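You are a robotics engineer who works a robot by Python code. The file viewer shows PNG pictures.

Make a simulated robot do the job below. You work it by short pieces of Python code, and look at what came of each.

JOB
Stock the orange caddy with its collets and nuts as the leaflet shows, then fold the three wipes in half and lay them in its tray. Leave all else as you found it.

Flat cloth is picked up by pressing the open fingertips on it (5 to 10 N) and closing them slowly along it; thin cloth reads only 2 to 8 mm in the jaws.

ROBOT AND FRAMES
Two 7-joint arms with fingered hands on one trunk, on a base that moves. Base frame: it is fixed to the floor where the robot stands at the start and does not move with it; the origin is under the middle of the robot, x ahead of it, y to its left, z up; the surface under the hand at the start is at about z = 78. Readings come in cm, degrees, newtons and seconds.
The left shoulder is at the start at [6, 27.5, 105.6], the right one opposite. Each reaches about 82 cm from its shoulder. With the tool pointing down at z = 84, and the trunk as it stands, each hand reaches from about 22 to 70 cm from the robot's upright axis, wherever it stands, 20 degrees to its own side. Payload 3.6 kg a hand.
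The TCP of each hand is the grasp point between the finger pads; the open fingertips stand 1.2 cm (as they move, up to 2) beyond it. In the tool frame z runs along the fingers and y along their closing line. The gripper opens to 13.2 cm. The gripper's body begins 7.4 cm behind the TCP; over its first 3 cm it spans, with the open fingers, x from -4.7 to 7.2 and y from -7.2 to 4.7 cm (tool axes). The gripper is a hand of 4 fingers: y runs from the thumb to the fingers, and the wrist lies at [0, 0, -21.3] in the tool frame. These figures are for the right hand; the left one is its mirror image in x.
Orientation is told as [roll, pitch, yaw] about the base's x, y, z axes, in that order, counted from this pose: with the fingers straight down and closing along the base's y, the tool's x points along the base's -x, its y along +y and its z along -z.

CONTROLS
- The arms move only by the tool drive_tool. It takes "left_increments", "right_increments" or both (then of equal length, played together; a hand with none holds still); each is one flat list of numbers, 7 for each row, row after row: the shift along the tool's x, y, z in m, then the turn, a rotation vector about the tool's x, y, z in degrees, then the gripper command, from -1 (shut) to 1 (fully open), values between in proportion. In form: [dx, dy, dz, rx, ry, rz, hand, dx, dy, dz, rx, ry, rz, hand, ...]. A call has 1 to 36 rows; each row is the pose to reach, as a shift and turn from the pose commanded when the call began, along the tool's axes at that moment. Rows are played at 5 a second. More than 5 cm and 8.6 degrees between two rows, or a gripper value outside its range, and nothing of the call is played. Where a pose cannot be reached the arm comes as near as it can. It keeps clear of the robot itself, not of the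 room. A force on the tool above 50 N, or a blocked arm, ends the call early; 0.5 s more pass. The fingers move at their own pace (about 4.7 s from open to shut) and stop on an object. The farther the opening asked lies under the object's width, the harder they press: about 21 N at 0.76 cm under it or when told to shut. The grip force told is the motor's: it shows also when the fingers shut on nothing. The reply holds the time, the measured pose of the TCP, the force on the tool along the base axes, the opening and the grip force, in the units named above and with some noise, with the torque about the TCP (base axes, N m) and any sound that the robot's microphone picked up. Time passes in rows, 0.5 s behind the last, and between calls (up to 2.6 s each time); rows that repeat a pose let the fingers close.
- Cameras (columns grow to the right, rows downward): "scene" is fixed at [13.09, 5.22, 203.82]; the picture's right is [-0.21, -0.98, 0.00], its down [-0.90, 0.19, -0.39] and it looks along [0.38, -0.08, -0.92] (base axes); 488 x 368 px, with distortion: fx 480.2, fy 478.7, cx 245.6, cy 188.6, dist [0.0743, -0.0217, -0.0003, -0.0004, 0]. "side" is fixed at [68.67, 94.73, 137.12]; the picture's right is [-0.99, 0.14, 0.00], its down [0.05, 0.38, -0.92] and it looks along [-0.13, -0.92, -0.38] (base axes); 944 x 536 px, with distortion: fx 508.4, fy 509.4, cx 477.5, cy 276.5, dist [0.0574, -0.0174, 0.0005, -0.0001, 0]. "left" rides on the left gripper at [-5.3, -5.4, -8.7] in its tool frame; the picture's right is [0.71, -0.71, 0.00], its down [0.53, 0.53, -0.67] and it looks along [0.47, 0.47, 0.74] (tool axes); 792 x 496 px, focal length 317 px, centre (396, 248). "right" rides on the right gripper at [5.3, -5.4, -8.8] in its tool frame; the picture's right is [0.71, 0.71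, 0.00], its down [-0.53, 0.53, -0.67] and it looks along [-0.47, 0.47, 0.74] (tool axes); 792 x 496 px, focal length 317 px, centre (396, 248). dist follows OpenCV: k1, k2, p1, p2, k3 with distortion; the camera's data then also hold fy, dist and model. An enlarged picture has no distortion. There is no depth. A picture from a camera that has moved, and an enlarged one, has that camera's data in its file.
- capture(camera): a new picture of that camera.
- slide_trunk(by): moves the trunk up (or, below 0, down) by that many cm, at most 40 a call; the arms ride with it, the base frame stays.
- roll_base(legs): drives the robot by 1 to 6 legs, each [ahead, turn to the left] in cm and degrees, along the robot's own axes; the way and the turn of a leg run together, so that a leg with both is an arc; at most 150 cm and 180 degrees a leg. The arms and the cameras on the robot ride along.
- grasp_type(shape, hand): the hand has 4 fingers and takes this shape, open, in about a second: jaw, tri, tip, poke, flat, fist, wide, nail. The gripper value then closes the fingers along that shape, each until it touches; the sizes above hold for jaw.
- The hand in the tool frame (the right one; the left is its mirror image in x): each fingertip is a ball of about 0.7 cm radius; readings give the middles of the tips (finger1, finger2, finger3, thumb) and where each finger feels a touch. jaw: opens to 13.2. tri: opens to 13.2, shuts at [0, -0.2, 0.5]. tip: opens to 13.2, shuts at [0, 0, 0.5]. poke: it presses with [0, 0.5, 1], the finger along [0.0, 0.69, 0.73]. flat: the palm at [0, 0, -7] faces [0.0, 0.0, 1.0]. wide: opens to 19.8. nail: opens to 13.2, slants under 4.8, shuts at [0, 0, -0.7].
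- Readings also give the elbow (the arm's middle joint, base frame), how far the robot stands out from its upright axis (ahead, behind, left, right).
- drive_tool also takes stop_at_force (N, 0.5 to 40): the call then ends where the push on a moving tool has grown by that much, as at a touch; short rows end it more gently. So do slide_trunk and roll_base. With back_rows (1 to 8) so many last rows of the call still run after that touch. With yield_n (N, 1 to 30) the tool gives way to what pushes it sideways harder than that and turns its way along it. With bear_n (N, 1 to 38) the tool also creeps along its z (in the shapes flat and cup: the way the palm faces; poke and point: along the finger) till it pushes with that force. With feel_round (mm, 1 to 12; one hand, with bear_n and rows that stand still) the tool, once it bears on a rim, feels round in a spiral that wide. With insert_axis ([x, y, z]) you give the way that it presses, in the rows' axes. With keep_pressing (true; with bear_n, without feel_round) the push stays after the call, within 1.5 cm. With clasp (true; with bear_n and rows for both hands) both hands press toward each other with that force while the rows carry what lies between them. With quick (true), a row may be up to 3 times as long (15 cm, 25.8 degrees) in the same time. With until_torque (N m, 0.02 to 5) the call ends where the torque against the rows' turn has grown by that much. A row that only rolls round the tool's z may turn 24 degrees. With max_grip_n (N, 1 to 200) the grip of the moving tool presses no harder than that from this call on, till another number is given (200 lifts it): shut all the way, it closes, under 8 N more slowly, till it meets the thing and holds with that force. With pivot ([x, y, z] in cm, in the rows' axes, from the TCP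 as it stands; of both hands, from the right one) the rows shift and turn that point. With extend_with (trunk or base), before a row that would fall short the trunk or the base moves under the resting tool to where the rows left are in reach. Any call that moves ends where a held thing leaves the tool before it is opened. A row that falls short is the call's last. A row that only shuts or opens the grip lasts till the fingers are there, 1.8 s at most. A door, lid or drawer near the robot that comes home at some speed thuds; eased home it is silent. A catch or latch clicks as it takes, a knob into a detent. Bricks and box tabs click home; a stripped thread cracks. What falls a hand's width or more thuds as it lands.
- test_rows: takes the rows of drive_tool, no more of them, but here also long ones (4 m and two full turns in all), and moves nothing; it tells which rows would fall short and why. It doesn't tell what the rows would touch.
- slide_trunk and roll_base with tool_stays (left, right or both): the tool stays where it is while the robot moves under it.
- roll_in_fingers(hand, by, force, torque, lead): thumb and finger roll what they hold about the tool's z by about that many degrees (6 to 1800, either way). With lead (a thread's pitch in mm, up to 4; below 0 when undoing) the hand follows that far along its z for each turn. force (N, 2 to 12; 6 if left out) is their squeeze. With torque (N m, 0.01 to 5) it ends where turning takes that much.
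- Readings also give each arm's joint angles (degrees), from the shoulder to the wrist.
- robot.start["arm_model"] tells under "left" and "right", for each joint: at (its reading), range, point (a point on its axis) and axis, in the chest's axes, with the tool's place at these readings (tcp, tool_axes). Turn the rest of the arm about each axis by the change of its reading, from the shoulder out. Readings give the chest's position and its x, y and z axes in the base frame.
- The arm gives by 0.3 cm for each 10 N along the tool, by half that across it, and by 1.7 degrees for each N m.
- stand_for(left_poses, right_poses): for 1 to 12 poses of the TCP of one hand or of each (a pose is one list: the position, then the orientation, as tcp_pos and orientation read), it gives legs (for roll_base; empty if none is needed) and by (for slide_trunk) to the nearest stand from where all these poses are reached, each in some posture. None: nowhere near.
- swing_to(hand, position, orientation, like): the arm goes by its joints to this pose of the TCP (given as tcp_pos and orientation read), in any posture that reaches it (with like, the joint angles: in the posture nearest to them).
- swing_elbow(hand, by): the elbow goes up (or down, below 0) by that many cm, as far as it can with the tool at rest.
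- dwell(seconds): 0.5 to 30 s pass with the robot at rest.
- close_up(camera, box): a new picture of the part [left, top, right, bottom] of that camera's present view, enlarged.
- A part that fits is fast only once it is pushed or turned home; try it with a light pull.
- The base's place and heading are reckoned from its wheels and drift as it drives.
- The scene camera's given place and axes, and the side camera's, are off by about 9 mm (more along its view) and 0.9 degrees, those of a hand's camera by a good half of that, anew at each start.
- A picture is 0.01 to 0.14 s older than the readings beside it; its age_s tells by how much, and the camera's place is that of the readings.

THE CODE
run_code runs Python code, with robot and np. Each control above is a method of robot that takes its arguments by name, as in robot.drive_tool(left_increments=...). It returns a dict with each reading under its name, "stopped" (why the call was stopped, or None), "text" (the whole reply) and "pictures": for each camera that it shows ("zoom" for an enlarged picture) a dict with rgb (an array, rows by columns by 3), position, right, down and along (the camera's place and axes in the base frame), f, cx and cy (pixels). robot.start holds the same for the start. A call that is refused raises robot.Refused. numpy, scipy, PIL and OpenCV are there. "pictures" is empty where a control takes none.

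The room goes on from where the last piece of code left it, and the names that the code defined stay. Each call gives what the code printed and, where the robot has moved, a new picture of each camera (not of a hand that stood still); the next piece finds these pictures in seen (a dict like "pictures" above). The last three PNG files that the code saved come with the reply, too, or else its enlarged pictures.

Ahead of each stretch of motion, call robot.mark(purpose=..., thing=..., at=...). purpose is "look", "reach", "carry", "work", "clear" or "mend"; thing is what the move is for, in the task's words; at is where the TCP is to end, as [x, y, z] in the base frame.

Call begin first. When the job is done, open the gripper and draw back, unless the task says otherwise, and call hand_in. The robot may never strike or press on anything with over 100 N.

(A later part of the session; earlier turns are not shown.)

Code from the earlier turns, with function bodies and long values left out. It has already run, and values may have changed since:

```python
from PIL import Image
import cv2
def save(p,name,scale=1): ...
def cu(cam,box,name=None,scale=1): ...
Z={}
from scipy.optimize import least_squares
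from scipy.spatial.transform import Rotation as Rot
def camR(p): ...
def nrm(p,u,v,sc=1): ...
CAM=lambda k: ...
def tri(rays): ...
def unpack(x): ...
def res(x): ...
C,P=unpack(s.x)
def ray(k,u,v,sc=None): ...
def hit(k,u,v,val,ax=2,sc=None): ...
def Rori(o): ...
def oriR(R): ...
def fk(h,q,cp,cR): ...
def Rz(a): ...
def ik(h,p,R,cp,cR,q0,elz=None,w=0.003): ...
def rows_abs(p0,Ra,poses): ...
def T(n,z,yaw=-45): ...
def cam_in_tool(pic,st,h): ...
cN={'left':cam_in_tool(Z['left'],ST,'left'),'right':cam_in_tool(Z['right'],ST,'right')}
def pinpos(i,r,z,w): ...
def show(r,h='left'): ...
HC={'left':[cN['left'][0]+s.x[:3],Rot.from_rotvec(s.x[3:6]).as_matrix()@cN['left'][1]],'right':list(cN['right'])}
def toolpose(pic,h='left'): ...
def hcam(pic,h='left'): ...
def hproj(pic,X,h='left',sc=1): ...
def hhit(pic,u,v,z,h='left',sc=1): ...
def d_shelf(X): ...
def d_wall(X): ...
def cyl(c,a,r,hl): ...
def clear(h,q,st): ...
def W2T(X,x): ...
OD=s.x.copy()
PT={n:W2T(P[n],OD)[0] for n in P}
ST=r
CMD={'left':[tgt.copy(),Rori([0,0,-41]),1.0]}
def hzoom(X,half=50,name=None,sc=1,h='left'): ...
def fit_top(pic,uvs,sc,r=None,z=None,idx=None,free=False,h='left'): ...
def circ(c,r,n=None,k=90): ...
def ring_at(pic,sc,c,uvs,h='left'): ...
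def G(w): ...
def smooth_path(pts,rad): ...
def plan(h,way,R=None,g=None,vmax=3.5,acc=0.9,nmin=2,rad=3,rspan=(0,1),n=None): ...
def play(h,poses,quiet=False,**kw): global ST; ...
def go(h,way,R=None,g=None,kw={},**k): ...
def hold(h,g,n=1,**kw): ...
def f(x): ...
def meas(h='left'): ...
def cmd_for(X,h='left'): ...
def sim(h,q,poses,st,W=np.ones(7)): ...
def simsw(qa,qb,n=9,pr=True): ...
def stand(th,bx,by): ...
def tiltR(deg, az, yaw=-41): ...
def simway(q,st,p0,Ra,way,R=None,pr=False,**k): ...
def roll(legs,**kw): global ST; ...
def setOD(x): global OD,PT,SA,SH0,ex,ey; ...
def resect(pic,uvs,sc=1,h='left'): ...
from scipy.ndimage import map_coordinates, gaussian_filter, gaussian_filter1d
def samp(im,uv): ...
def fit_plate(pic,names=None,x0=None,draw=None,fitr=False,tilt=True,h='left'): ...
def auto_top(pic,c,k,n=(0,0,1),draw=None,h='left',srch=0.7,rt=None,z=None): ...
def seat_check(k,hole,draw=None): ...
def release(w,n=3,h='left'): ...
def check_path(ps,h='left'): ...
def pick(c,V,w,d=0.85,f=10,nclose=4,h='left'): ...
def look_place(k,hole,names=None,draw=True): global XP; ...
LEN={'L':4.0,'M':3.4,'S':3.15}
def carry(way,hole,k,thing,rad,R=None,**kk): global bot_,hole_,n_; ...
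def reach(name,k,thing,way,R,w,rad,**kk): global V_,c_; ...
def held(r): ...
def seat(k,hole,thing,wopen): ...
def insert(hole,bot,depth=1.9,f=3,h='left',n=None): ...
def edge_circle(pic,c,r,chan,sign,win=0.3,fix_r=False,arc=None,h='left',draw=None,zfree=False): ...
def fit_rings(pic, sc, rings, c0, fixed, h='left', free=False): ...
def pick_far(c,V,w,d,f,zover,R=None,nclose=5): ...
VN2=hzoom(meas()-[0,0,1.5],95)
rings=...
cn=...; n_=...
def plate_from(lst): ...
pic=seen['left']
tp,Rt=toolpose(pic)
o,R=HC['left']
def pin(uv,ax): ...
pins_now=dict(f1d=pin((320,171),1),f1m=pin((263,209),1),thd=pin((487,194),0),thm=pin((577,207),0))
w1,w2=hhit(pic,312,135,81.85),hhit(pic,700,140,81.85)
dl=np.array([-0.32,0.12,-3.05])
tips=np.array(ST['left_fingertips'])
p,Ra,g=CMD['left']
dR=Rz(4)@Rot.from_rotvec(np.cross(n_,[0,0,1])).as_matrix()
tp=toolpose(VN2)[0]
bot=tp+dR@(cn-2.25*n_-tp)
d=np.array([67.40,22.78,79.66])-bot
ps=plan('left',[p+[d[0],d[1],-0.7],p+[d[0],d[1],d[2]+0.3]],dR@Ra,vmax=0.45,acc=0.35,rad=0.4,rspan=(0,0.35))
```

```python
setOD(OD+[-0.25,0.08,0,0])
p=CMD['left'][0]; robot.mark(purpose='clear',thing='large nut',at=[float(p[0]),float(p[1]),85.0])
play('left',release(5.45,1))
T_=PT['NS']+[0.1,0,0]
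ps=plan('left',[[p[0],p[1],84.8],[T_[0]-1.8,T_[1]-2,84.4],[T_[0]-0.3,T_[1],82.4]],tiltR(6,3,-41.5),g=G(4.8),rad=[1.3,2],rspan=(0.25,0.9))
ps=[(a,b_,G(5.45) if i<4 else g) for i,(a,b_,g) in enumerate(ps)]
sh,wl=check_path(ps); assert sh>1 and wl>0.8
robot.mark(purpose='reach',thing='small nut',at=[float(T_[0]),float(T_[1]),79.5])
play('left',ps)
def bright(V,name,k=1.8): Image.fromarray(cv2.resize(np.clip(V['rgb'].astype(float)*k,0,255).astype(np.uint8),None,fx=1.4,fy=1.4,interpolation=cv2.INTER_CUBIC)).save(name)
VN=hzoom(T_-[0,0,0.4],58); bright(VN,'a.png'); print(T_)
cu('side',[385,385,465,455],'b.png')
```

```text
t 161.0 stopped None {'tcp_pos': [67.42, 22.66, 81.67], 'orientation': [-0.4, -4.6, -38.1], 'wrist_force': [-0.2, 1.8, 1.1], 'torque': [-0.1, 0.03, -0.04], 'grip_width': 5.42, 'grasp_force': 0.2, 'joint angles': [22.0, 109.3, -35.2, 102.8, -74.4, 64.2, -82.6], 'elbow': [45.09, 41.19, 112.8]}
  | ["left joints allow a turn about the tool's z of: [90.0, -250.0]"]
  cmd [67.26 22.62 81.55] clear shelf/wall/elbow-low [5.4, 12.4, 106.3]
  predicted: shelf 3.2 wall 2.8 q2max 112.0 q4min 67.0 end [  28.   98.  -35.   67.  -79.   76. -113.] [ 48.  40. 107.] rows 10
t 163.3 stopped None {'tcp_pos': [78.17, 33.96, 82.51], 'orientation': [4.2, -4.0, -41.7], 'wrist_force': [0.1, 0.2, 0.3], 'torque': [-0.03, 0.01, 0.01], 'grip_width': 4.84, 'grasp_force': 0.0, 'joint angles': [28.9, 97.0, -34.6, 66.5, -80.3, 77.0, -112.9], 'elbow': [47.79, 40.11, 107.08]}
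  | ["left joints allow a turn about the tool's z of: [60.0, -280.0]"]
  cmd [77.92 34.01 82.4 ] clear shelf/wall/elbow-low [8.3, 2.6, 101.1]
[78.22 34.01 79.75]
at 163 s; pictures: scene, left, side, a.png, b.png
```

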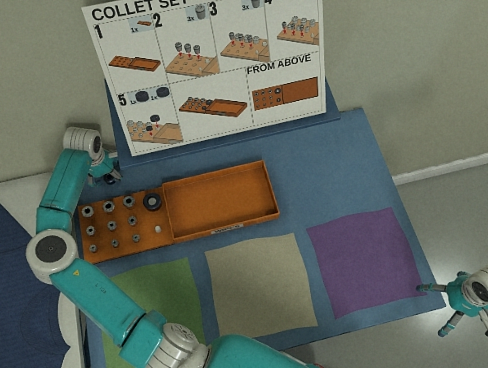

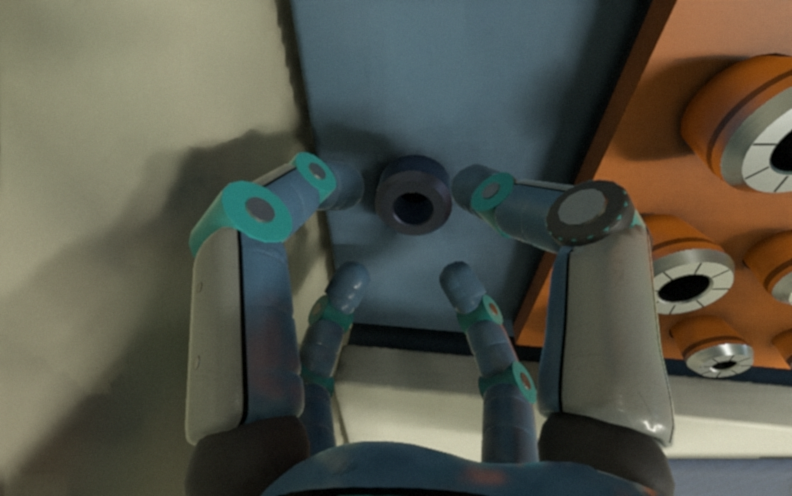

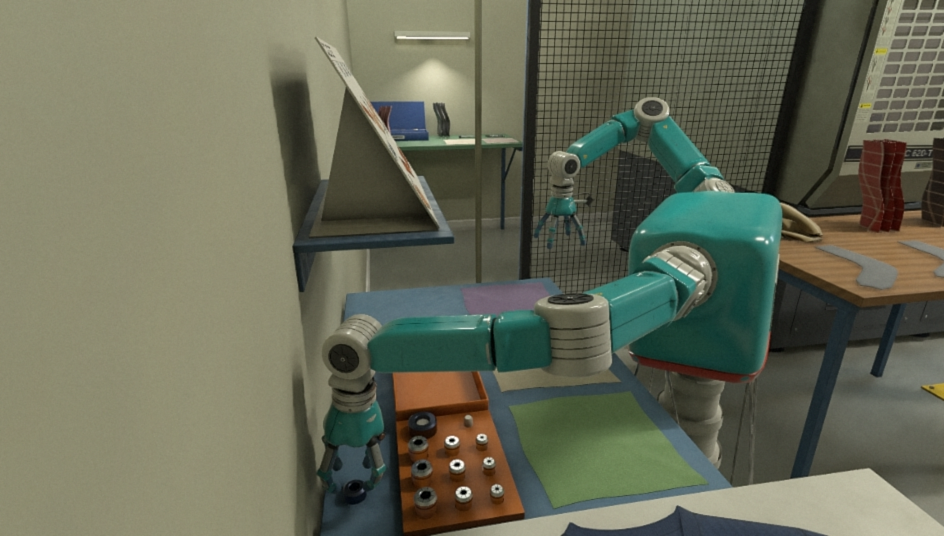

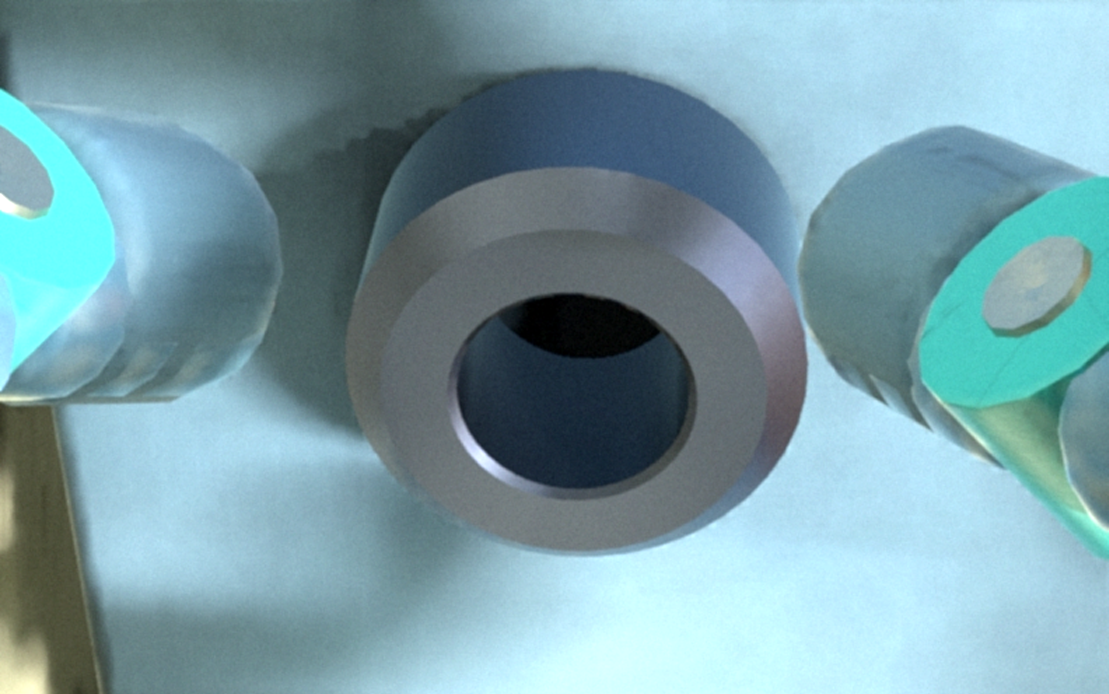

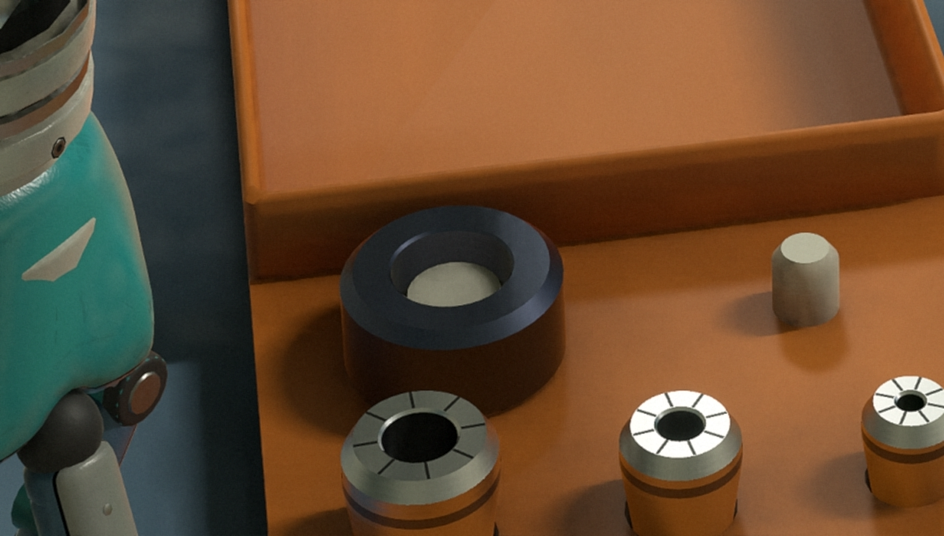

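```python
rings=dict(top=([(570,229),(450,265),(385,360),(400,470),(580,551),(720,500),(768,400),(720,290)],1.4,0),
ch=([(575,166),(440,200),(365,290),(346,370),(375,450),(807,365),(770,260),(680,190)],1.7,0.3),
bore=([(572,293),(480,325),(447,395),(490,475),(575,499),(665,462),(697,395),(660,322)],0.9,0),
bb=([(500,320),(540,349),(590,358),(640,346),(660,333)],0.85,1.9),
ob=([(590,68),(480,92),(400,160),(700,100),(775,175)],1.7,1.9))
cS,n=fit_rings(VN,1.4,rings,T_,dict(top=dict(dz=0),bore=dict(dz=0),ch=dict(r=1.7),ob=dict(r=1.7)))
assert np.linalg.norm(cS-T_)<0.5
r=pick(cS,VN,3.4,d=0.8,f=10,nclose=5); assert held(r)
P['PS']=P['HS3']+Rz(-1.0)@np.array([1.52,-5.98,1.5]); setOD(OD)
p=CMD['left'][0];H=PT['PS']; print(H)
carry([[p[0]-0.3,p[1],85.2],[H[0]+3,H[1]+2,85.1],[H[0]-0.2,H[1]+0.3,84.3]],'PS',None,'small nut',[2.5,2])
VN2=hzoom(meas()-[0,0,1.8],80); bright(VN2,'a.png',1.5)
```

```text
c [78.08 34.16 79.75] n [-0.01 -0.    1.  ] {'top': (1.406, -0.0), 'ch': (1.7, 0.329), 'bore': (0.907, 0.0), 'bb': (0.861, 1.866), 'ob': (1.7, 1.831)} res 0.73
  pick delta [-0.13  0.12 -3.08]
t 166.2 stopped None {'tcp_pos': [77.97, 34.06, 79.48], 'orientation': [4.2, -4.0, -41.7], 'wrist_force': [-0.2, 0.5, 1.4], 'torque': [-0.03, 0.03, 0.01], 'grip_width': 2.9, 'grasp_force': 6.7, 'joint angles': [26.6, 95.2, -35.5, 66.6, -80.8, 73.3, -112.7], 'elbow': [47.91, 40.12, 105.9]}
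  | ["left joints allow a turn about the tool's z of: [60.0, -280.0]"]
  cmd [77.8  34.13 79.32] clear shelf/wall/elbow-low [10.9, 2.8, 99.8]
  touch [[-1.74, -0.08, 0.53], [-0.01, 1.62, 0.56], [1.58, -0.01, 0.46], [0.02, -1.71, 0.52]]
[59.41 22.34 81.16]
  predicted: shelf 3.1 wall 3.0 q2max 130.0 q4min 67.0 end [ 17. 130. -38. 125. -71.  49. -76.] [ 40.  39. 122.] rows 12
t 169.1 stopped None {'tcp_pos': [59.32, 22.69, 84.34], 'orientation': [4.3, -4.1, -42.0], 'wrist_force': [0.2, 0.5, -0.7], 'torque': [-0.06, 0.04, 0.01], 'grip_width': 2.81, 'grasp_force': 10.0, 'joint angles': [19.8, 129.5, -39.8, 125.0, -71.0, 50.1, -76.9], 'elbow': [40.0, 39.49, 121.89]}
  | ["left joints allow a turn about the tool's z of: [90.0, -260.0]"]
  cmd [59.21 22.64 84.3 ] clear shelf/wall/elbow-low [4.4, 21.6, 115.1]
at 169 s; pictures: scene, left, side, a.png
```

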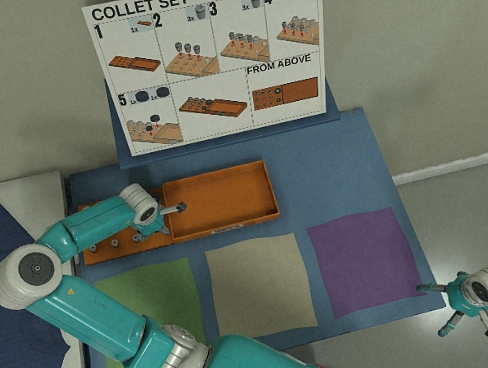

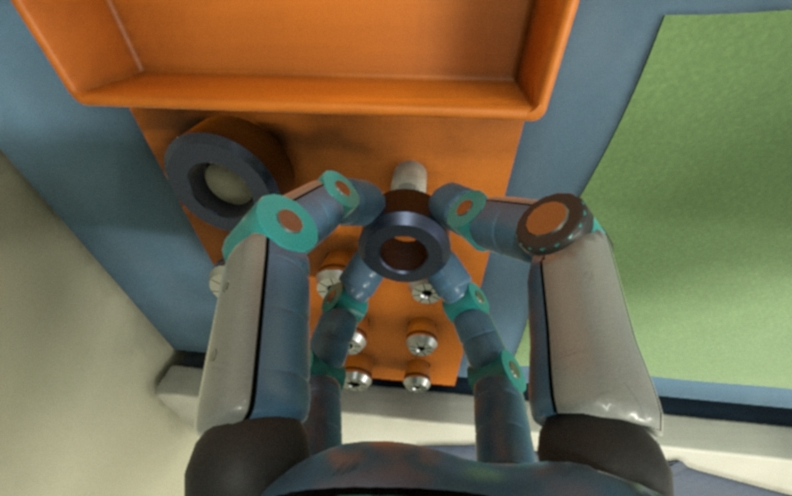

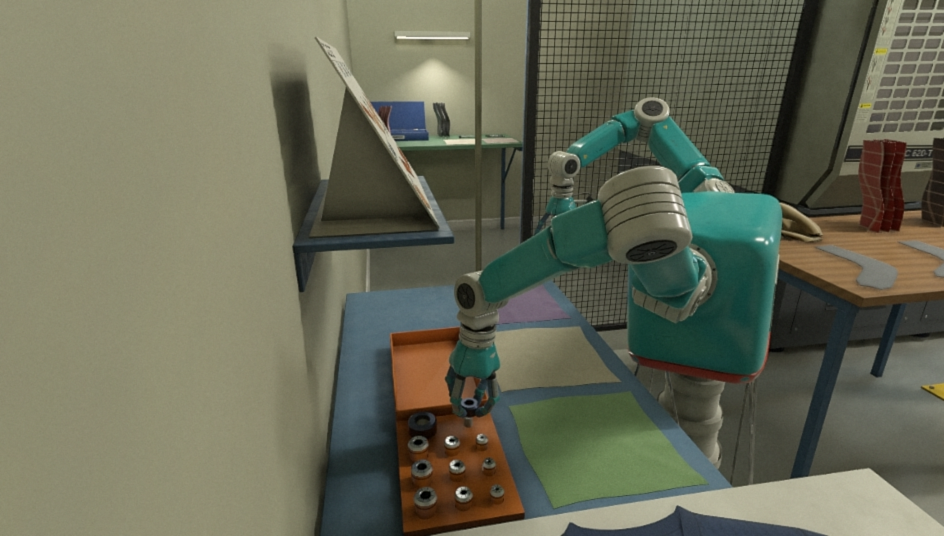

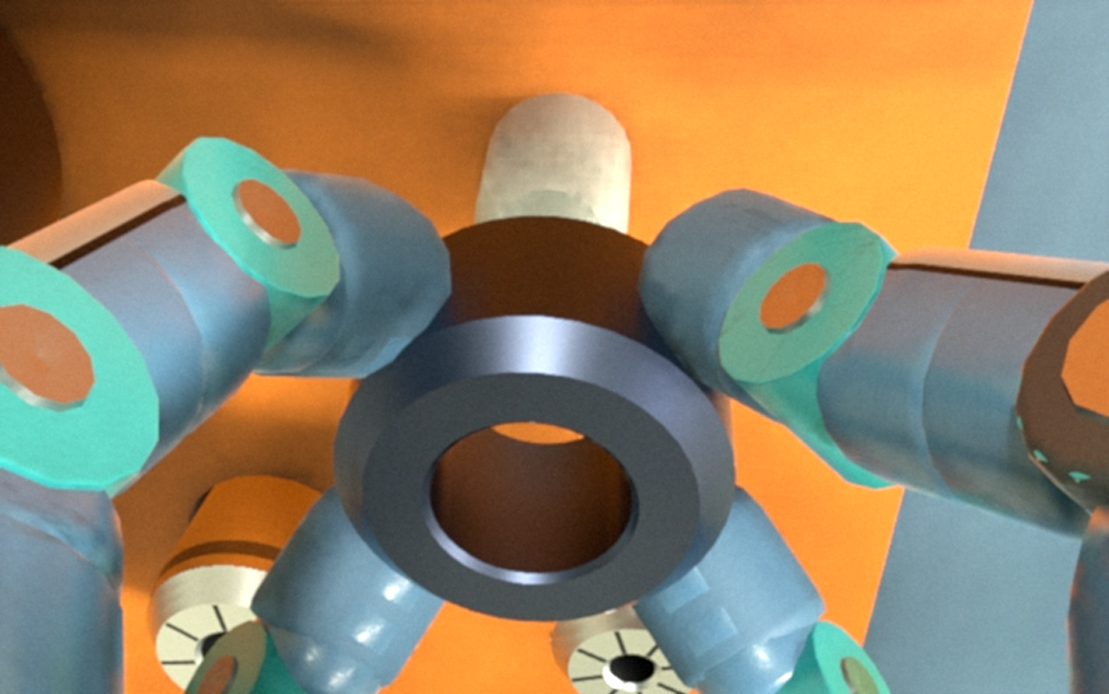

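```python
rings=dict(top=([(535,373),(430,405),(365,490),(400,570),(530,620),(650,585),(700,500),(650,410)],1.4,0),
ch=([(535,316),(440,332),(355,395),(334,460),(735,480),(705,390),(620,332)],1.7,0.3),
bore=([(535,421),(460,440),(422,500),(460,563),(530,584),(605,562),(638,505),(605,447)],0.9,0),
bb=([(492,428),(515,439),(545,444),(570,441),(585,436)],0.85,1.9),
ob=([(545,216),(480,224),(445,237),(610,227),(645,243)],1.7,1.9))
cn,n_=fit_rings(VN2,1.4,rings,meas()+[0,0,0.3],dict(top=dict(dz=0),bore=dict(dz=0),ch=dict(r=1.7),ob=dict(r=1.7,dz=1.9),bb=dict(r=0.85,dz=1.9)),free=True)
D=plate_from([('HS2','S'),('HS1','S')]); zp=PT['HS3'][2]+D[:,2].mean()
E=np.array([hhit(VN2,u,v,zp,sc=1.4) for u,v in [(560,94),(520,103),(495,128),(600,104),(625,132)]])
s=least_squares(lambda x:np.linalg.norm(E[:,:2]-x,axis=1)-0.75,PT['PS'][:2]); print('peg foot',s.x,s.fun,'by collets',PT['PS']+D.mean(0)+[0.04,0.06,0],'top edge',hhit(VN2,548,190,zp+1.5,sc=1.4)+[0,0.55,0])
peg=np.r_[(s.x+(PT['PS']+D.mean(0)+[0.04,0.06,0])[:2])/2,zp]
assert np.linalg.norm(peg[:2]-s.x)<0.12
p,Ra,g=CMD['left']; tp=toolpose(VN2)[0]
dR=Rot.from_rotvec(np.cross(n_,[0,0,1])).as_matrix()
bot=tp+dR@(cn-1.9*n_-tp); d=peg-bot; print(d)
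ps=plan('left',[p+[d[0],d[1],-0.8],p+[d[0],d[1],d[2]-0.1]],dR@Ra,vmax=0.45,acc=0.35,rad=0.4,rspan=(0,0.35))
z0=meas()[2]; r=play('left',ps,stop_at_force=3); print('short of the plate by',meas()[2]-z0-d[2])
V=hzoom(meas(),80,'a.png')
```

```text
c [59.36 22.89 84.53] n [-0.03 -0.03  1.  ] {'top': (1.394, 0.0), 'ch': (1.701, 0.332), 'bore': (0.908, -0.0), 'bb': (0.85, 1.9), 'ob': (1.699, 1.9)} res 1.05
top [57.65 33.84 81.64] n [-0. -0.  1.] r 0.78 ends 8 err 0.07
   HS2 [ 0.   -0.08  0.03]
top [57.37 39.58 81.61] n [ 0.   -0.01  1.  ] r 0.78 ends 8 err 0.16
   HS1 [0.02 0.09 0.  ]
peg foot [59.52 22.28] [-0.02 -0.    0.01  0.01  0.01] by collets [59.46 22.41 81.18] top edge [59.56 22.37 81.18]
[ 0.12 -0.55 -2.94]
t 171.0 stopped stopped in row 7 (left hand): the force on the tool changed by as much as was asked; the commanded pose now lies on the row's line, as far along as the tool got {'tcp_pos': [59.47, 22.15, 82.51], 'orientation': [2.2, -3.5, -41.9], 'wrist_force': [-1.1, 1.6, -0.5], 'torque': [-0.03, 0.0, 0.01], 'grip_width': 2.81, 'grasp_force': 9.7, 'joint angles': [18.2, 125.1, -38.7, 123.1, -72.3, 51.1, -76.4], 'elbow': [41.4, 40.0, 119.98]}
  | ["left joints allow a turn about the tool's z of: [90.0, -270.0]", "stopped in row 7 (left hand): the force on the tool changed by as much as was asked; the commanded pose now lies on the row's line, as far along as the tool got"]
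  cmd [59.47 22.15 82.51] clear shelf/wall/elbow-low [5.7, 20.7, 113.2]
short of the plate by 1.1105801575420742
at 171 s; pictures: scene, left, side, a.png
```

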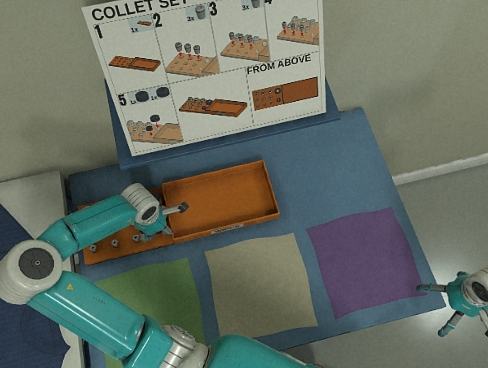

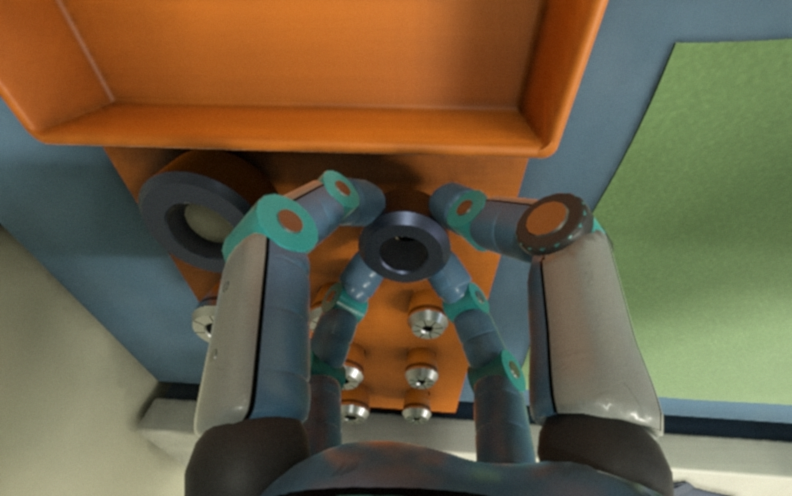

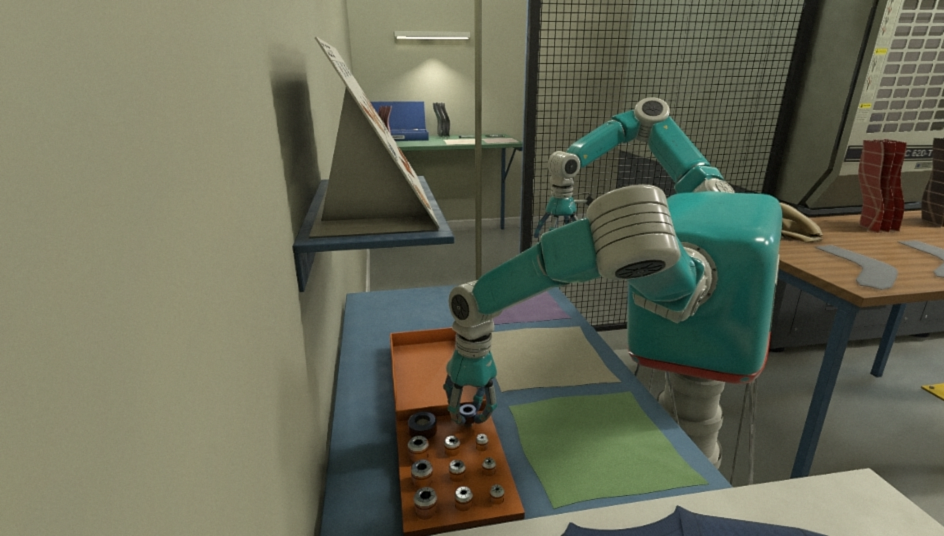

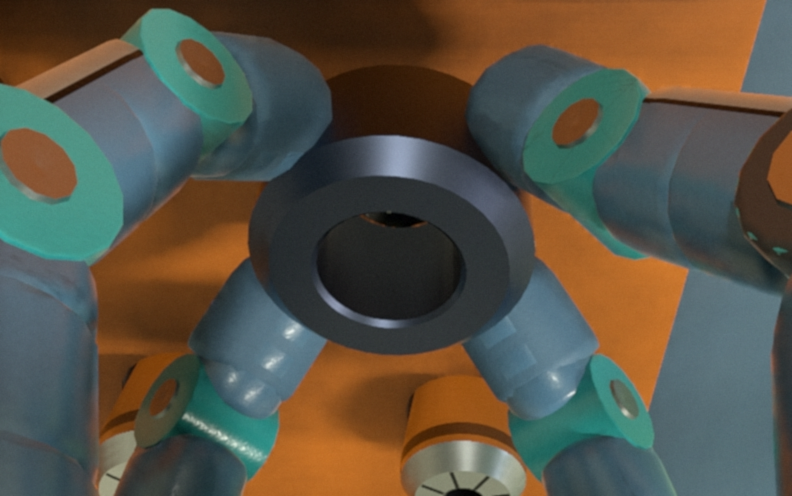

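```python
p=CMD['left'][0]
ps=[(p+[-0.07,0.08,-0.05],CMD['left'][1],CMD['left'][2])]+[(p+[-0.07,0.08,-z],CMD['left'][1],CMD['left'][2]) for z in (0.3,0.6,0.9,1.15,1.3)]
r=play('left',ps,stop_at_force=4); print('short of the plate by',meas()[2]-z0-d[2])
V=hzoom(meas(),80,'a.png'); cu('side',[425,385,505,455],'b.png')
```

```text
t 172.7 stopped None {'tcp_pos': [59.39, 22.18, 81.28], 'orientation': [2.2, -3.6, -41.9], 'wrist_force': [0.7, 0.2, 0.2], 'torque': [0.0, 0.0, 0.01], 'grip_width': 2.85, 'grasp_force': 10.3, 'joint angles': [16.9, 123.5, -38.8, 123.3, -75.0, 50.1, -74.8], 'elbow': [41.91, 40.08, 119.21]}
  | ["left joints allow a turn about the tool's z of: [90.0, -270.0]"]
  cmd [59.4  22.23 81.21] clear shelf/wall/elbow-low [6.5, 20.9, 112.4]
short of the plate by -0.1194198424579298
at 173 s; pictures: scene, left, side, a.png, b.png
```

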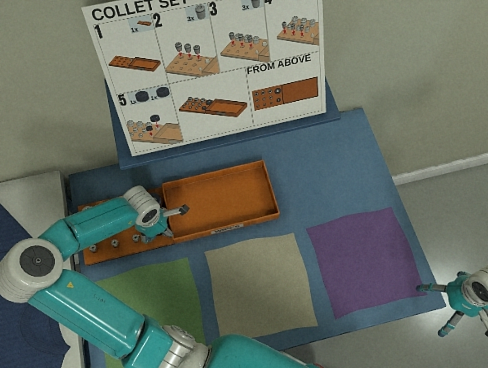

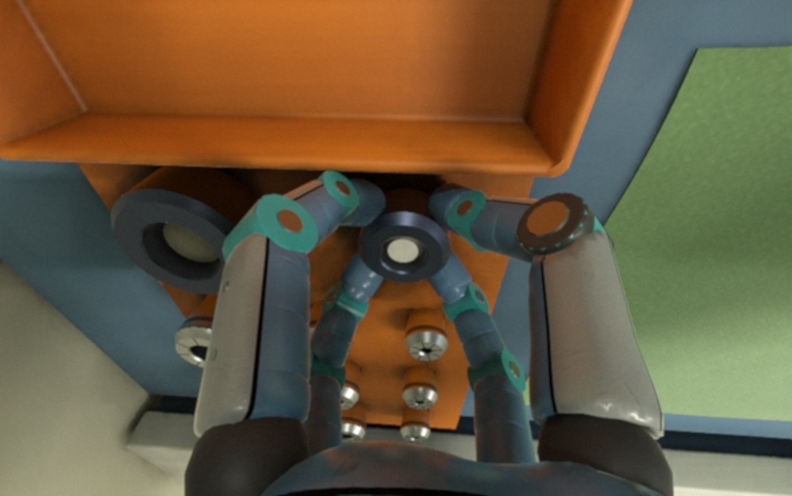

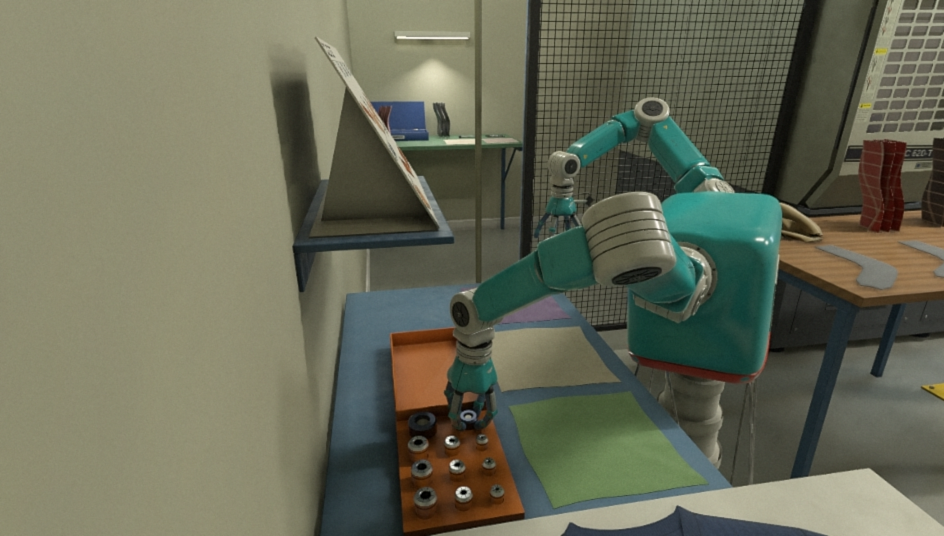

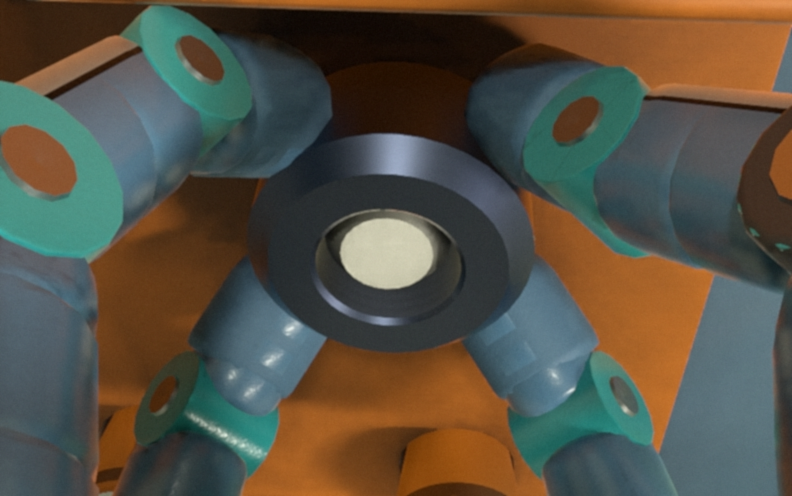

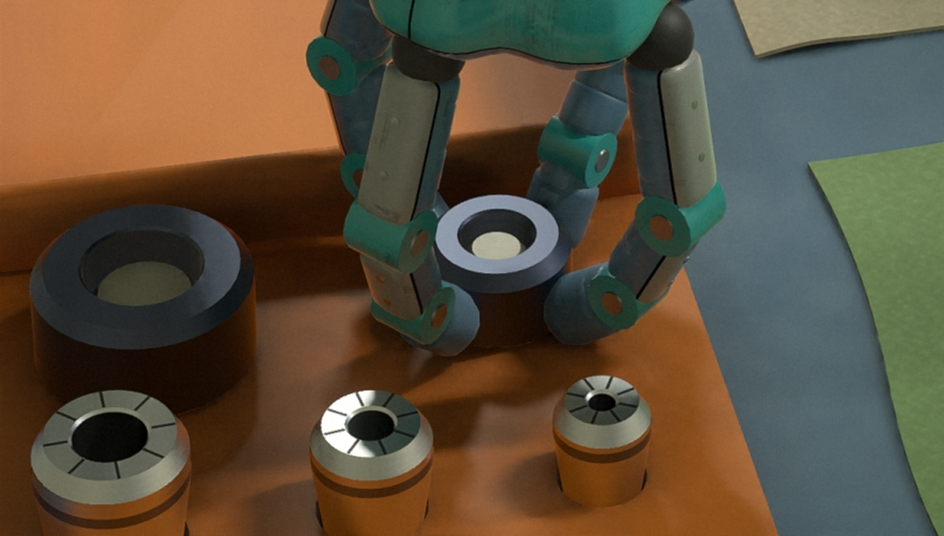

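```python
p=CMD['left'][0]; robot.mark(purpose='clear',thing='small nut',at=[52.0,10.0,88.0])
play('left',release(3.8,1))
ps=plan('left',[[p[0],p[1],85.2],[51,8,88.0]],Rori([0,0,-10]),rad=[1.5],rspan=(0.3,1)); sh,wl=check_path(ps); assert sh>1
play('left',ps)
cu('side',[380,385,540,536],'a.png')
Z['cad']=cu('scene',[70,170,190,270],'b.png',2)
```

```text
t 173.8 stopped None {'tcp_pos': [59.44, 22.24, 81.28], 'orientation': [2.2, -3.5, -41.9], 'wrist_force': [0.0, 0.1, 0.3], 'torque': [-0.02, -0.01, 0.01], 'grip_width': 3.64, 'grasp_force': 0.1, 'joint angles': [16.9, 123.5, -38.9, 123.1, -74.9, 50.1, -75.0], 'elbow': [41.91, 40.08, 119.21]}
  | ["left joints allow a turn about the tool's z of: [90.0, -270.0]"]
  cmd [59.4  22.23 81.21] clear shelf/wall/elbow-low [6.5, 20.8, 112.4]
  predicted: shelf 3.5 wall 20.7 q2max 128.0 q4min 123.0 end [ 41.  86. -20. 133. -81. 100.  -4.] [ 51.  36. 104.] rows 10
t 176.4 stopped None {'tcp_pos': [50.99, 7.97, 87.99], 'orientation': [0.1, 0.1, -10.2], 'wrist_force': [0.2, 0.1, 0.3], 'torque': [-0.02, 0.03, 0.01], 'grip_width': 3.7, 'grasp_force': 0.0, 'joint angles': [40.7, 85.7, -20.1, 133.6, -81.1, 100.2, -4.4], 'elbow': [50.9, 36.42, 103.89]}
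  | ["left joints allow a turn about the tool's z of: [170.0, -170.0]"]
  cmd [51.  8. 88.] clear shelf/wall/elbow-low [7.1, 28.6, 98.0]
at 176 s; pictures: scene, left, side, a.png, b.png
```

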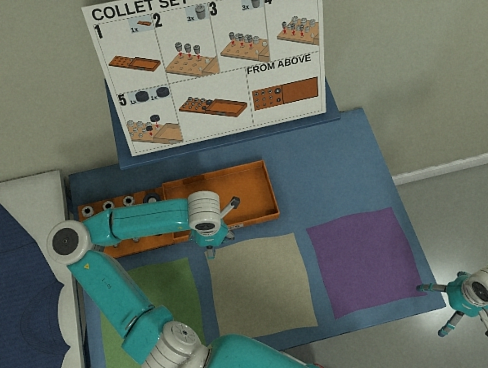

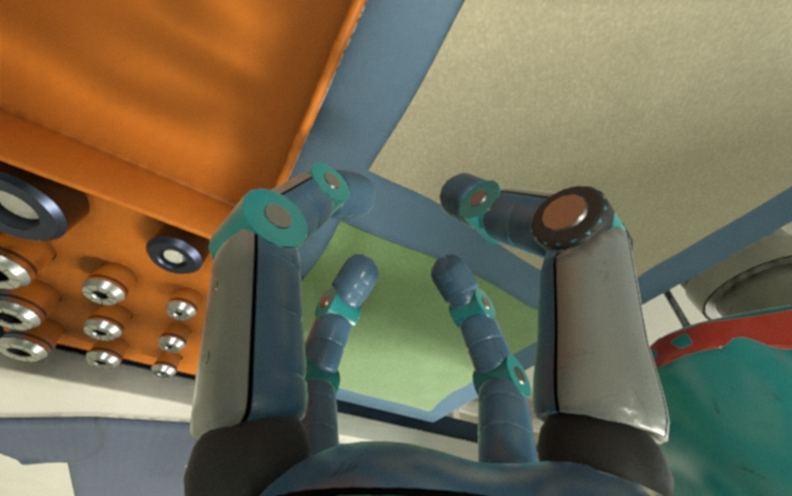

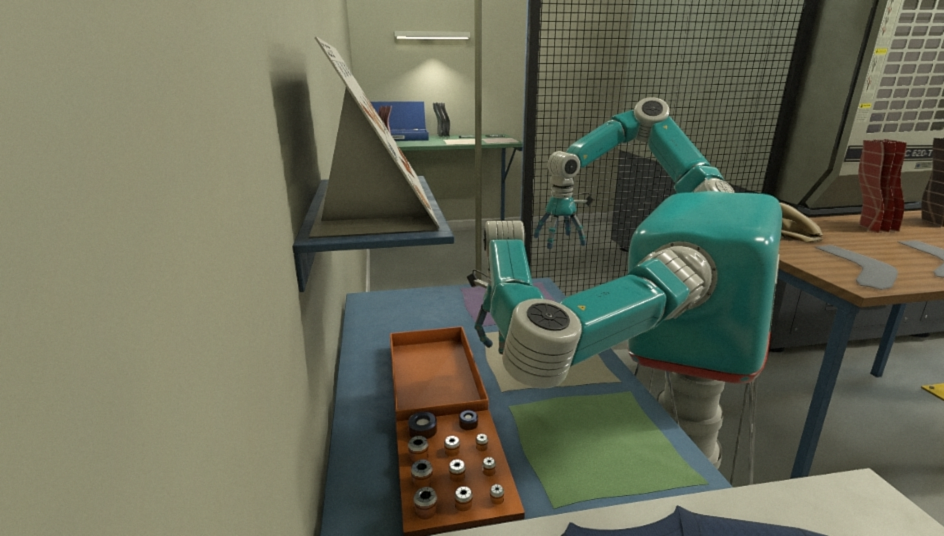

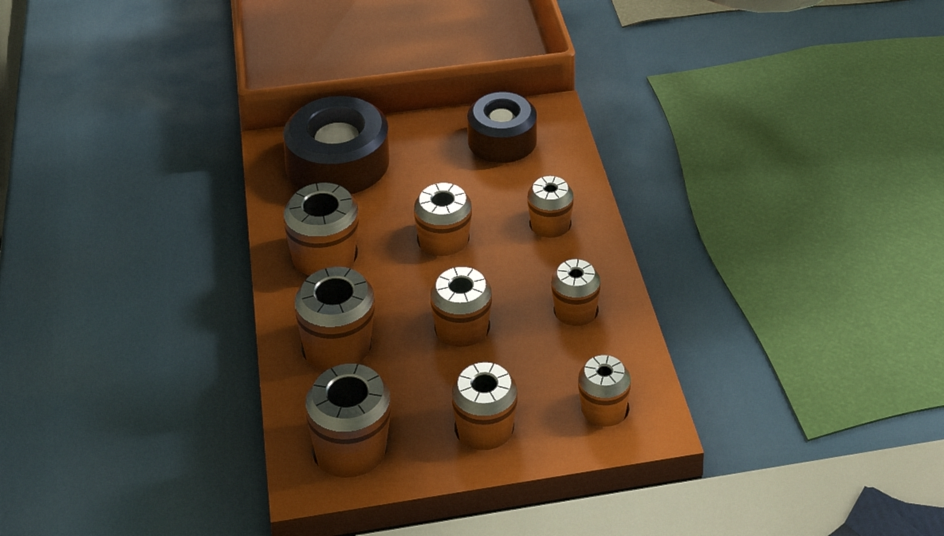

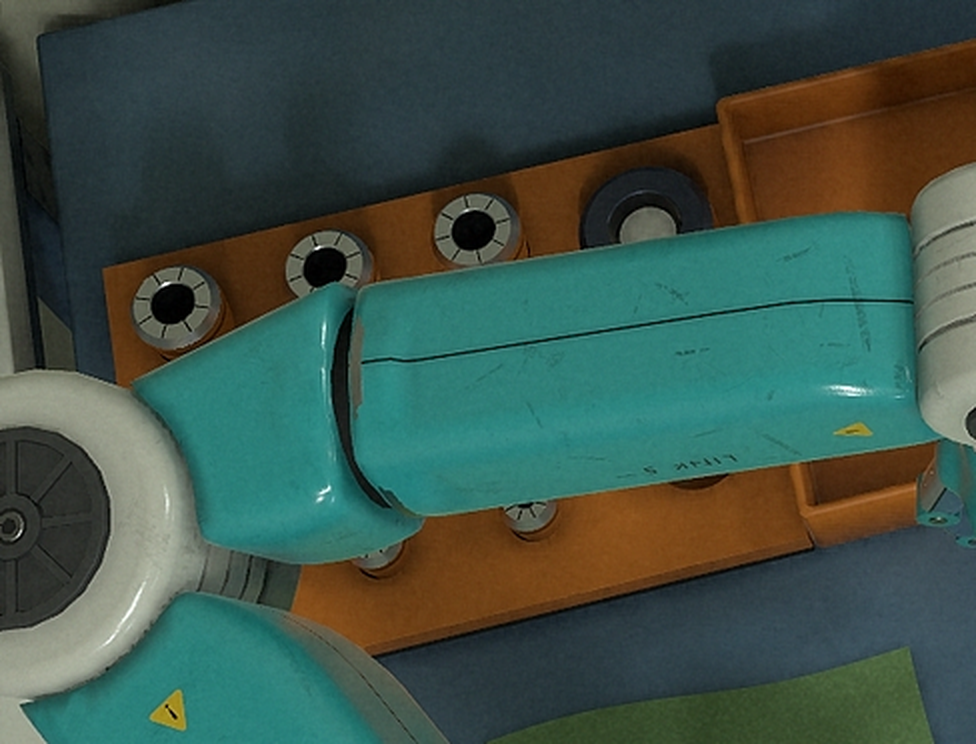

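```python
def fproj(pic,cam,X):
    o,R=C[cam]; v=(np.atleast_2d(X)-o)@R; return v[:,:2]/v[:,2:]*pic['f']+[pic['cx'],pic['cy']]
def fullpx(cam,X):
    p_=Z[cam]; o,R=C[cam]; v=(np.atleast_2d(X)-o)@R; return v[:,:2]/v[:,2:]*p_['f']+[p_['cx'],p_['cy']]
def ortho(cam,xr,yr,z=78.2,ppc=20,name=None,grid=5,gain=1.3):
    cor=np.array([[x,y,z] for x in xr for y in yr]); uv=fullpx(cam,cor); Hh,Ww=Z[cam]['rgb'].shape[:2]
    box=[int(max(0,uv[:,0].min()-3)),int(max(0,uv[:,1].min()-3)),int(min(Ww,uv[:,0].max()+4)),int(min(Hh,uv[:,1].max()+4))]
    pic=cu(cam,box); xs=xr[1]-np.arange(int((xr[1]-xr[0])*ppc))/ppc; ys=yr[1]-np.arange(int((yr[1]-yr[0])*ppc))/ppc
    X=np.stack([*np.meshgrid(xs,ys,indexing='ij'),np.full((len(xs),len(ys)),z)],-1); uv=fproj(pic,cam,X.reshape(-1,3)).reshape(len(xs),len(ys),2).astype(np.float32)
    im=cv2.remap(pic['rgb'],uv[...,0],uv[...,1],cv2.INTER_CUBIC)
    if name:
        im2=np.clip(im*gain,0,255).astype(np.uint8)
        for x in range(int(np.ceil(xr[0]/grid))*grid,int(xr[1])+1,grid):
            cv2.putText(im2,str(x),(2,int((xr[1]-x)*ppc)+4),0,0.45,(255,255,0),1)
            for y in range(int(np.ceil(yr[0]/grid))*grid,int(yr[1])+1,grid): cv2.drawMarker(im2,(int((yr[1]-y)*ppc),int((xr[1]-x)*ppc)),(255,255,255),0,5,1)
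        for y in range(int(np.ceil(yr[0]/grid))*grid,int(yr[1])+1,grid): cv2.putText(im2,str(y),(int((yr[1]-y)*ppc)-10,12),0,0.45,(255,255,0),1)
        Image.fromarray(im2).save(name)
    return im,xs,ys
def outline(im,xs,ys,kind):
    f=gaussian_filter(im.astype(float),(1.5,1.5,0)); R_,G_,B_=f[...,0],f[...,1],f[...,2]
    m={'p':(R_>G_*1.0)&(B_>G_*1.05),'b':(R_>B_*0.98)&(G_>R_*0.85)&(G_<R_*1.12),'g':(G_>B_*1.2)&(G_>R_*1.1)}[kind].astype(np.uint8)
    m=cv2.morphologyEx(m,cv2.MORPH_OPEN,np.ones((3,3))); n,lab,stt,_=cv2.connectedComponentsWithStats(m); m=(lab==1+stt[1:,4].argmax())
    return m
im,xs,ys=ortho('scene',(22,57),(-48,-14),name='a.png'); m=outline(im,xs,ys,'p')
for y in [-20,-21,-22,-26,-31,-36,-40,-41,-42]:
    j=np.argmin(abs(ys-y)); col=xs[m[:,j]]; print('y',y,'x',col.min().round(2),col.max().round(2),'mid',((col.min()+col.max())/2).round(2))
for x in [38,40,42]:
    i=np.argmin(abs(xs-x)); row=ys[m[i]]; print('x',x,'y',row.min().round(2),row.max().round(2))
FR={'a':cu('right',[70,0,270,200],'b.png',1.0),'b':cu('right',[530,0,730,200],'c.png',1.0),'c':cu('right',[240,290,570,440])}
```

```text
y -20 x 26.95 51.95 mid 39.45
y -21 x 27.2 52.0 mid 39.6
y -22 x 27.4 52.1 mid 39.75
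y -26 x 28.0 52.65 mid 40.33
y -31 x 28.05 53.3 mid 40.67
y -36 x 28.4 53.05 mid 40.72
y -40 x 28.45 52.9 mid 40.67
y -41 x 28.35 52.95 mid 40.65
y -42 x 28.3 53.05 mid 40.67
x 38 y -44.15 -19.1
x 40 y -44.25 -19.1
x 42 y -44.25 -19.15
at 176 s; pictures: a.png, b.png, c.png
```

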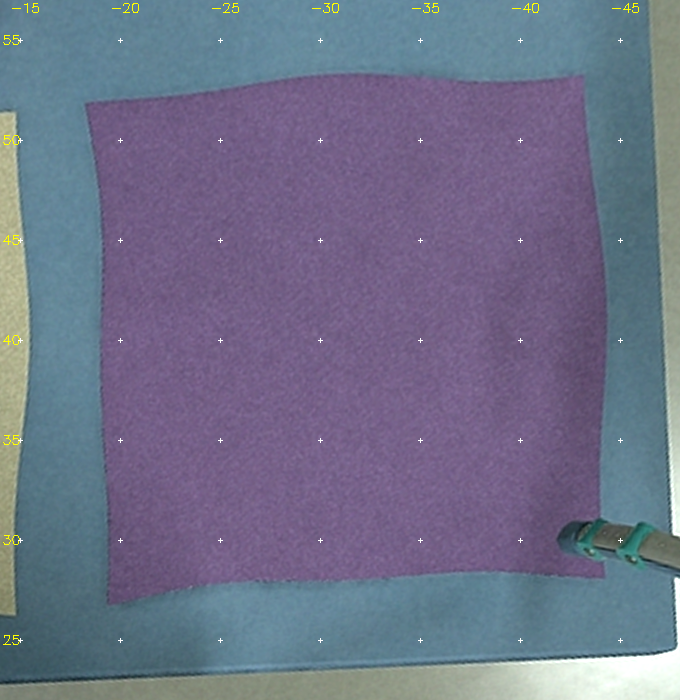

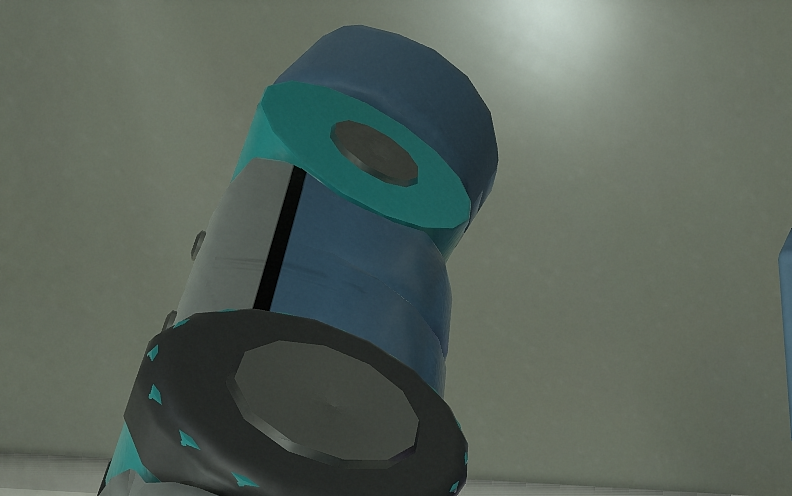

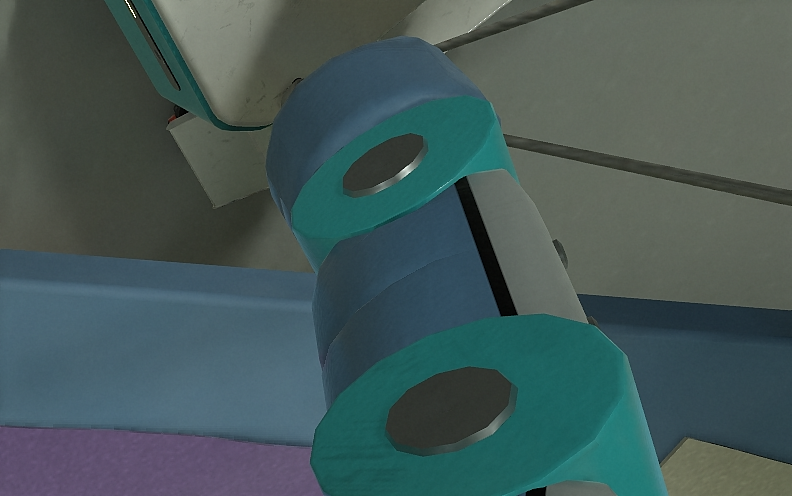

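```python
save(FR['c'],'a.png',1.4)
```

```text
at 176 s; pictures: a.png
```

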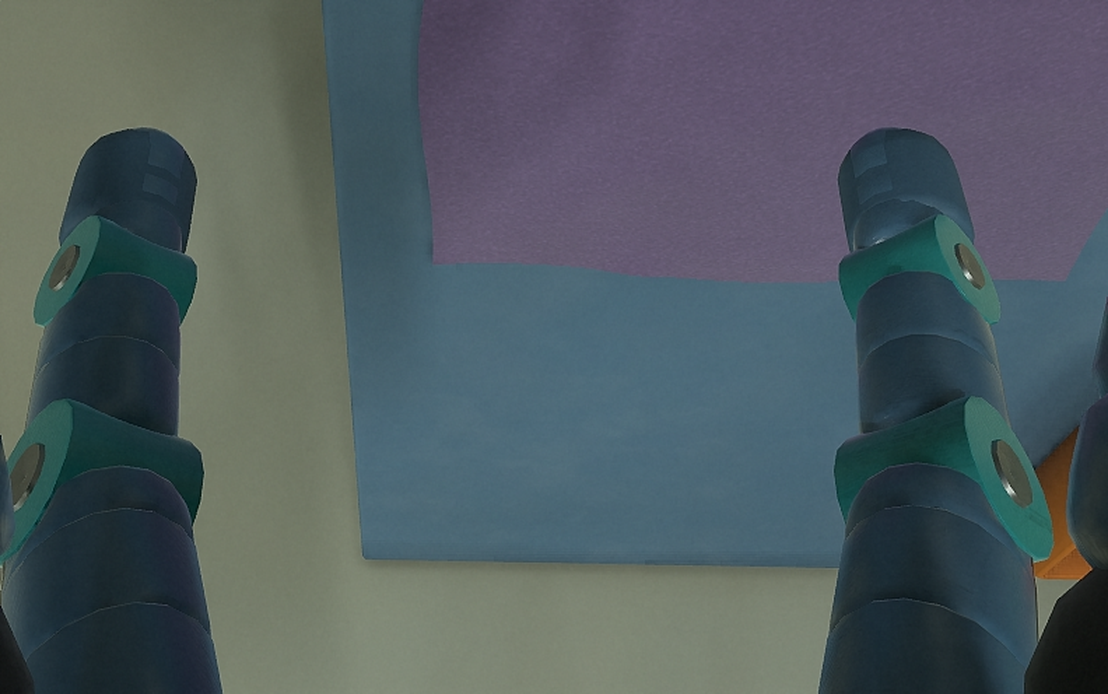

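```python
obsR=[(nrm(FR['a'],376,152),[0.65,-6.8,-1.23]),(nrm(FR['b'],383,163),[6.8,-0.65,-1.23]),(nrm(FR['c'],63,266,1.4),[-6.8,-0.65,-1.23]),(nrm(FR['c'],971,266,1.4),[0.65,6.8,-1.23]),(nrm(FR['b'],448,409),[5.78,-0.7,-3.85]),(nrm(FR['c'],25,475,1.4),[-5.78,-0.7,-3.85]),(nrm(FR['c'],1014,472,1.4),[0.7,5.78,-3.85])]
def f(x):
    o=cN['right'][0]+x[:3];R=Rot.from_rotvec(x[3:6]).as_matrix()@cN['right'][1];r=[]
    for q,X in obsR:
        v=R.T@(np.array(X)-o); r+=list((v[:2]/v[2]-q)*317/1.2)
    return np.r_[r,x[:3]/0.3,np.degrees(x[3:6])/0.3]
s=least_squares(f,np.zeros(6));print(s.x[:3],np.degrees(s.x[3:]),f(s.x).round(1))
HC['right']=[cN['right'][0]+s.x[:3],Rot.from_rotvec(s.x[3:6]).as_matrix()@cN['right'][1]]
pr=robot.capture(camera='right')['pictures']['right']
for n,uv in dict(pFR=(376,158),pBR=(369,339),tabFR=(329,91)).items(): print(n,hhit(pr,*uv,78.0,'right'),W2T(P[n] if n in P else [53.2,-43.2,78.2],OD)[0])
robot.mark(purpose='reach',thing='purple wipe',at=[40.2,-20.0,79.2])
r=robot.grasp_type(shape='tip',hand='left'); show(r); print(r['left_fingertips'])
r=robot.grasp_type(shape='tip',hand='right'); show(r,'right'); print(r['right_fingertips']); ST=r
CMD['left'][2]=1.0
CMD['right']=[meas('right'),Rori([0,0,r['right_orientation'][2]-0.4]),1.0]
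```

```text
[-0.63  0.57  0.81] [-0.34 -0.08 -0.51] [ 0.3  0.7  1.4 -0.9  0.5  0.8 -0.2  0.7 -1.  -0.7  0.6  0.2 -1.4  0.5 -2.1  1.9  2.7 -1.1 -0.3 -1.7]
pFR [ 29.03 -43.61  78.  ] [ 28.88 -43.27  78.03]
pBR [ 53.85 -42.04  78.  ] [ 53.96 -42.1   78.02]
tabFR [ 24.78 -47.1   78.  ] [ 25.44 -47.03  77.71]
t 177.3 stopped None {'tcp_pos': [50.99, 7.99, 87.98], 'orientation': [0.0, 0.1, -10.3], 'wrist_force': [0.0, 0.3, 0.1], 'torque': [-0.04, 0.01, 0.01], 'grip_width': 13.11, 'grasp_force': 0.0, 'joint angles': [40.5, 85.8, -20.0, 133.6, -81.0, 100.1, -4.6], 'elbow': [50.9, 36.5, 103.9]}
[[-9.22, -0.01, -0.61], [-0.04, 7.09, 0.64], [8.77, 0.05, -0.32], [0.02, -7.19, 0.56]]
t 178.2 stopped None {'tcp_pos': [24.58, -42.89, 92.26], 'orientation': [0.2, 0.3, -37.3], 'wrist_force': [0.4, -0.3, 0.1], 'torque': [0.04, 0.06, -0.01], 'grip_width': 13.2, 'grasp_force': 0.1, 'joint angles': [131.0, 61.9, -119.1, 111.4, -57.5, 64.9, 146.1], 'elbow': [-1.59, -49.31, 124.49]}
[[9.48, -0.07, -0.86], [-0.05, 7.19, 0.47], [-9.59, 0.07, -0.86], [-0.08, -7.29, 0.53]]
at 178 s; pictures: scene, left, side
```

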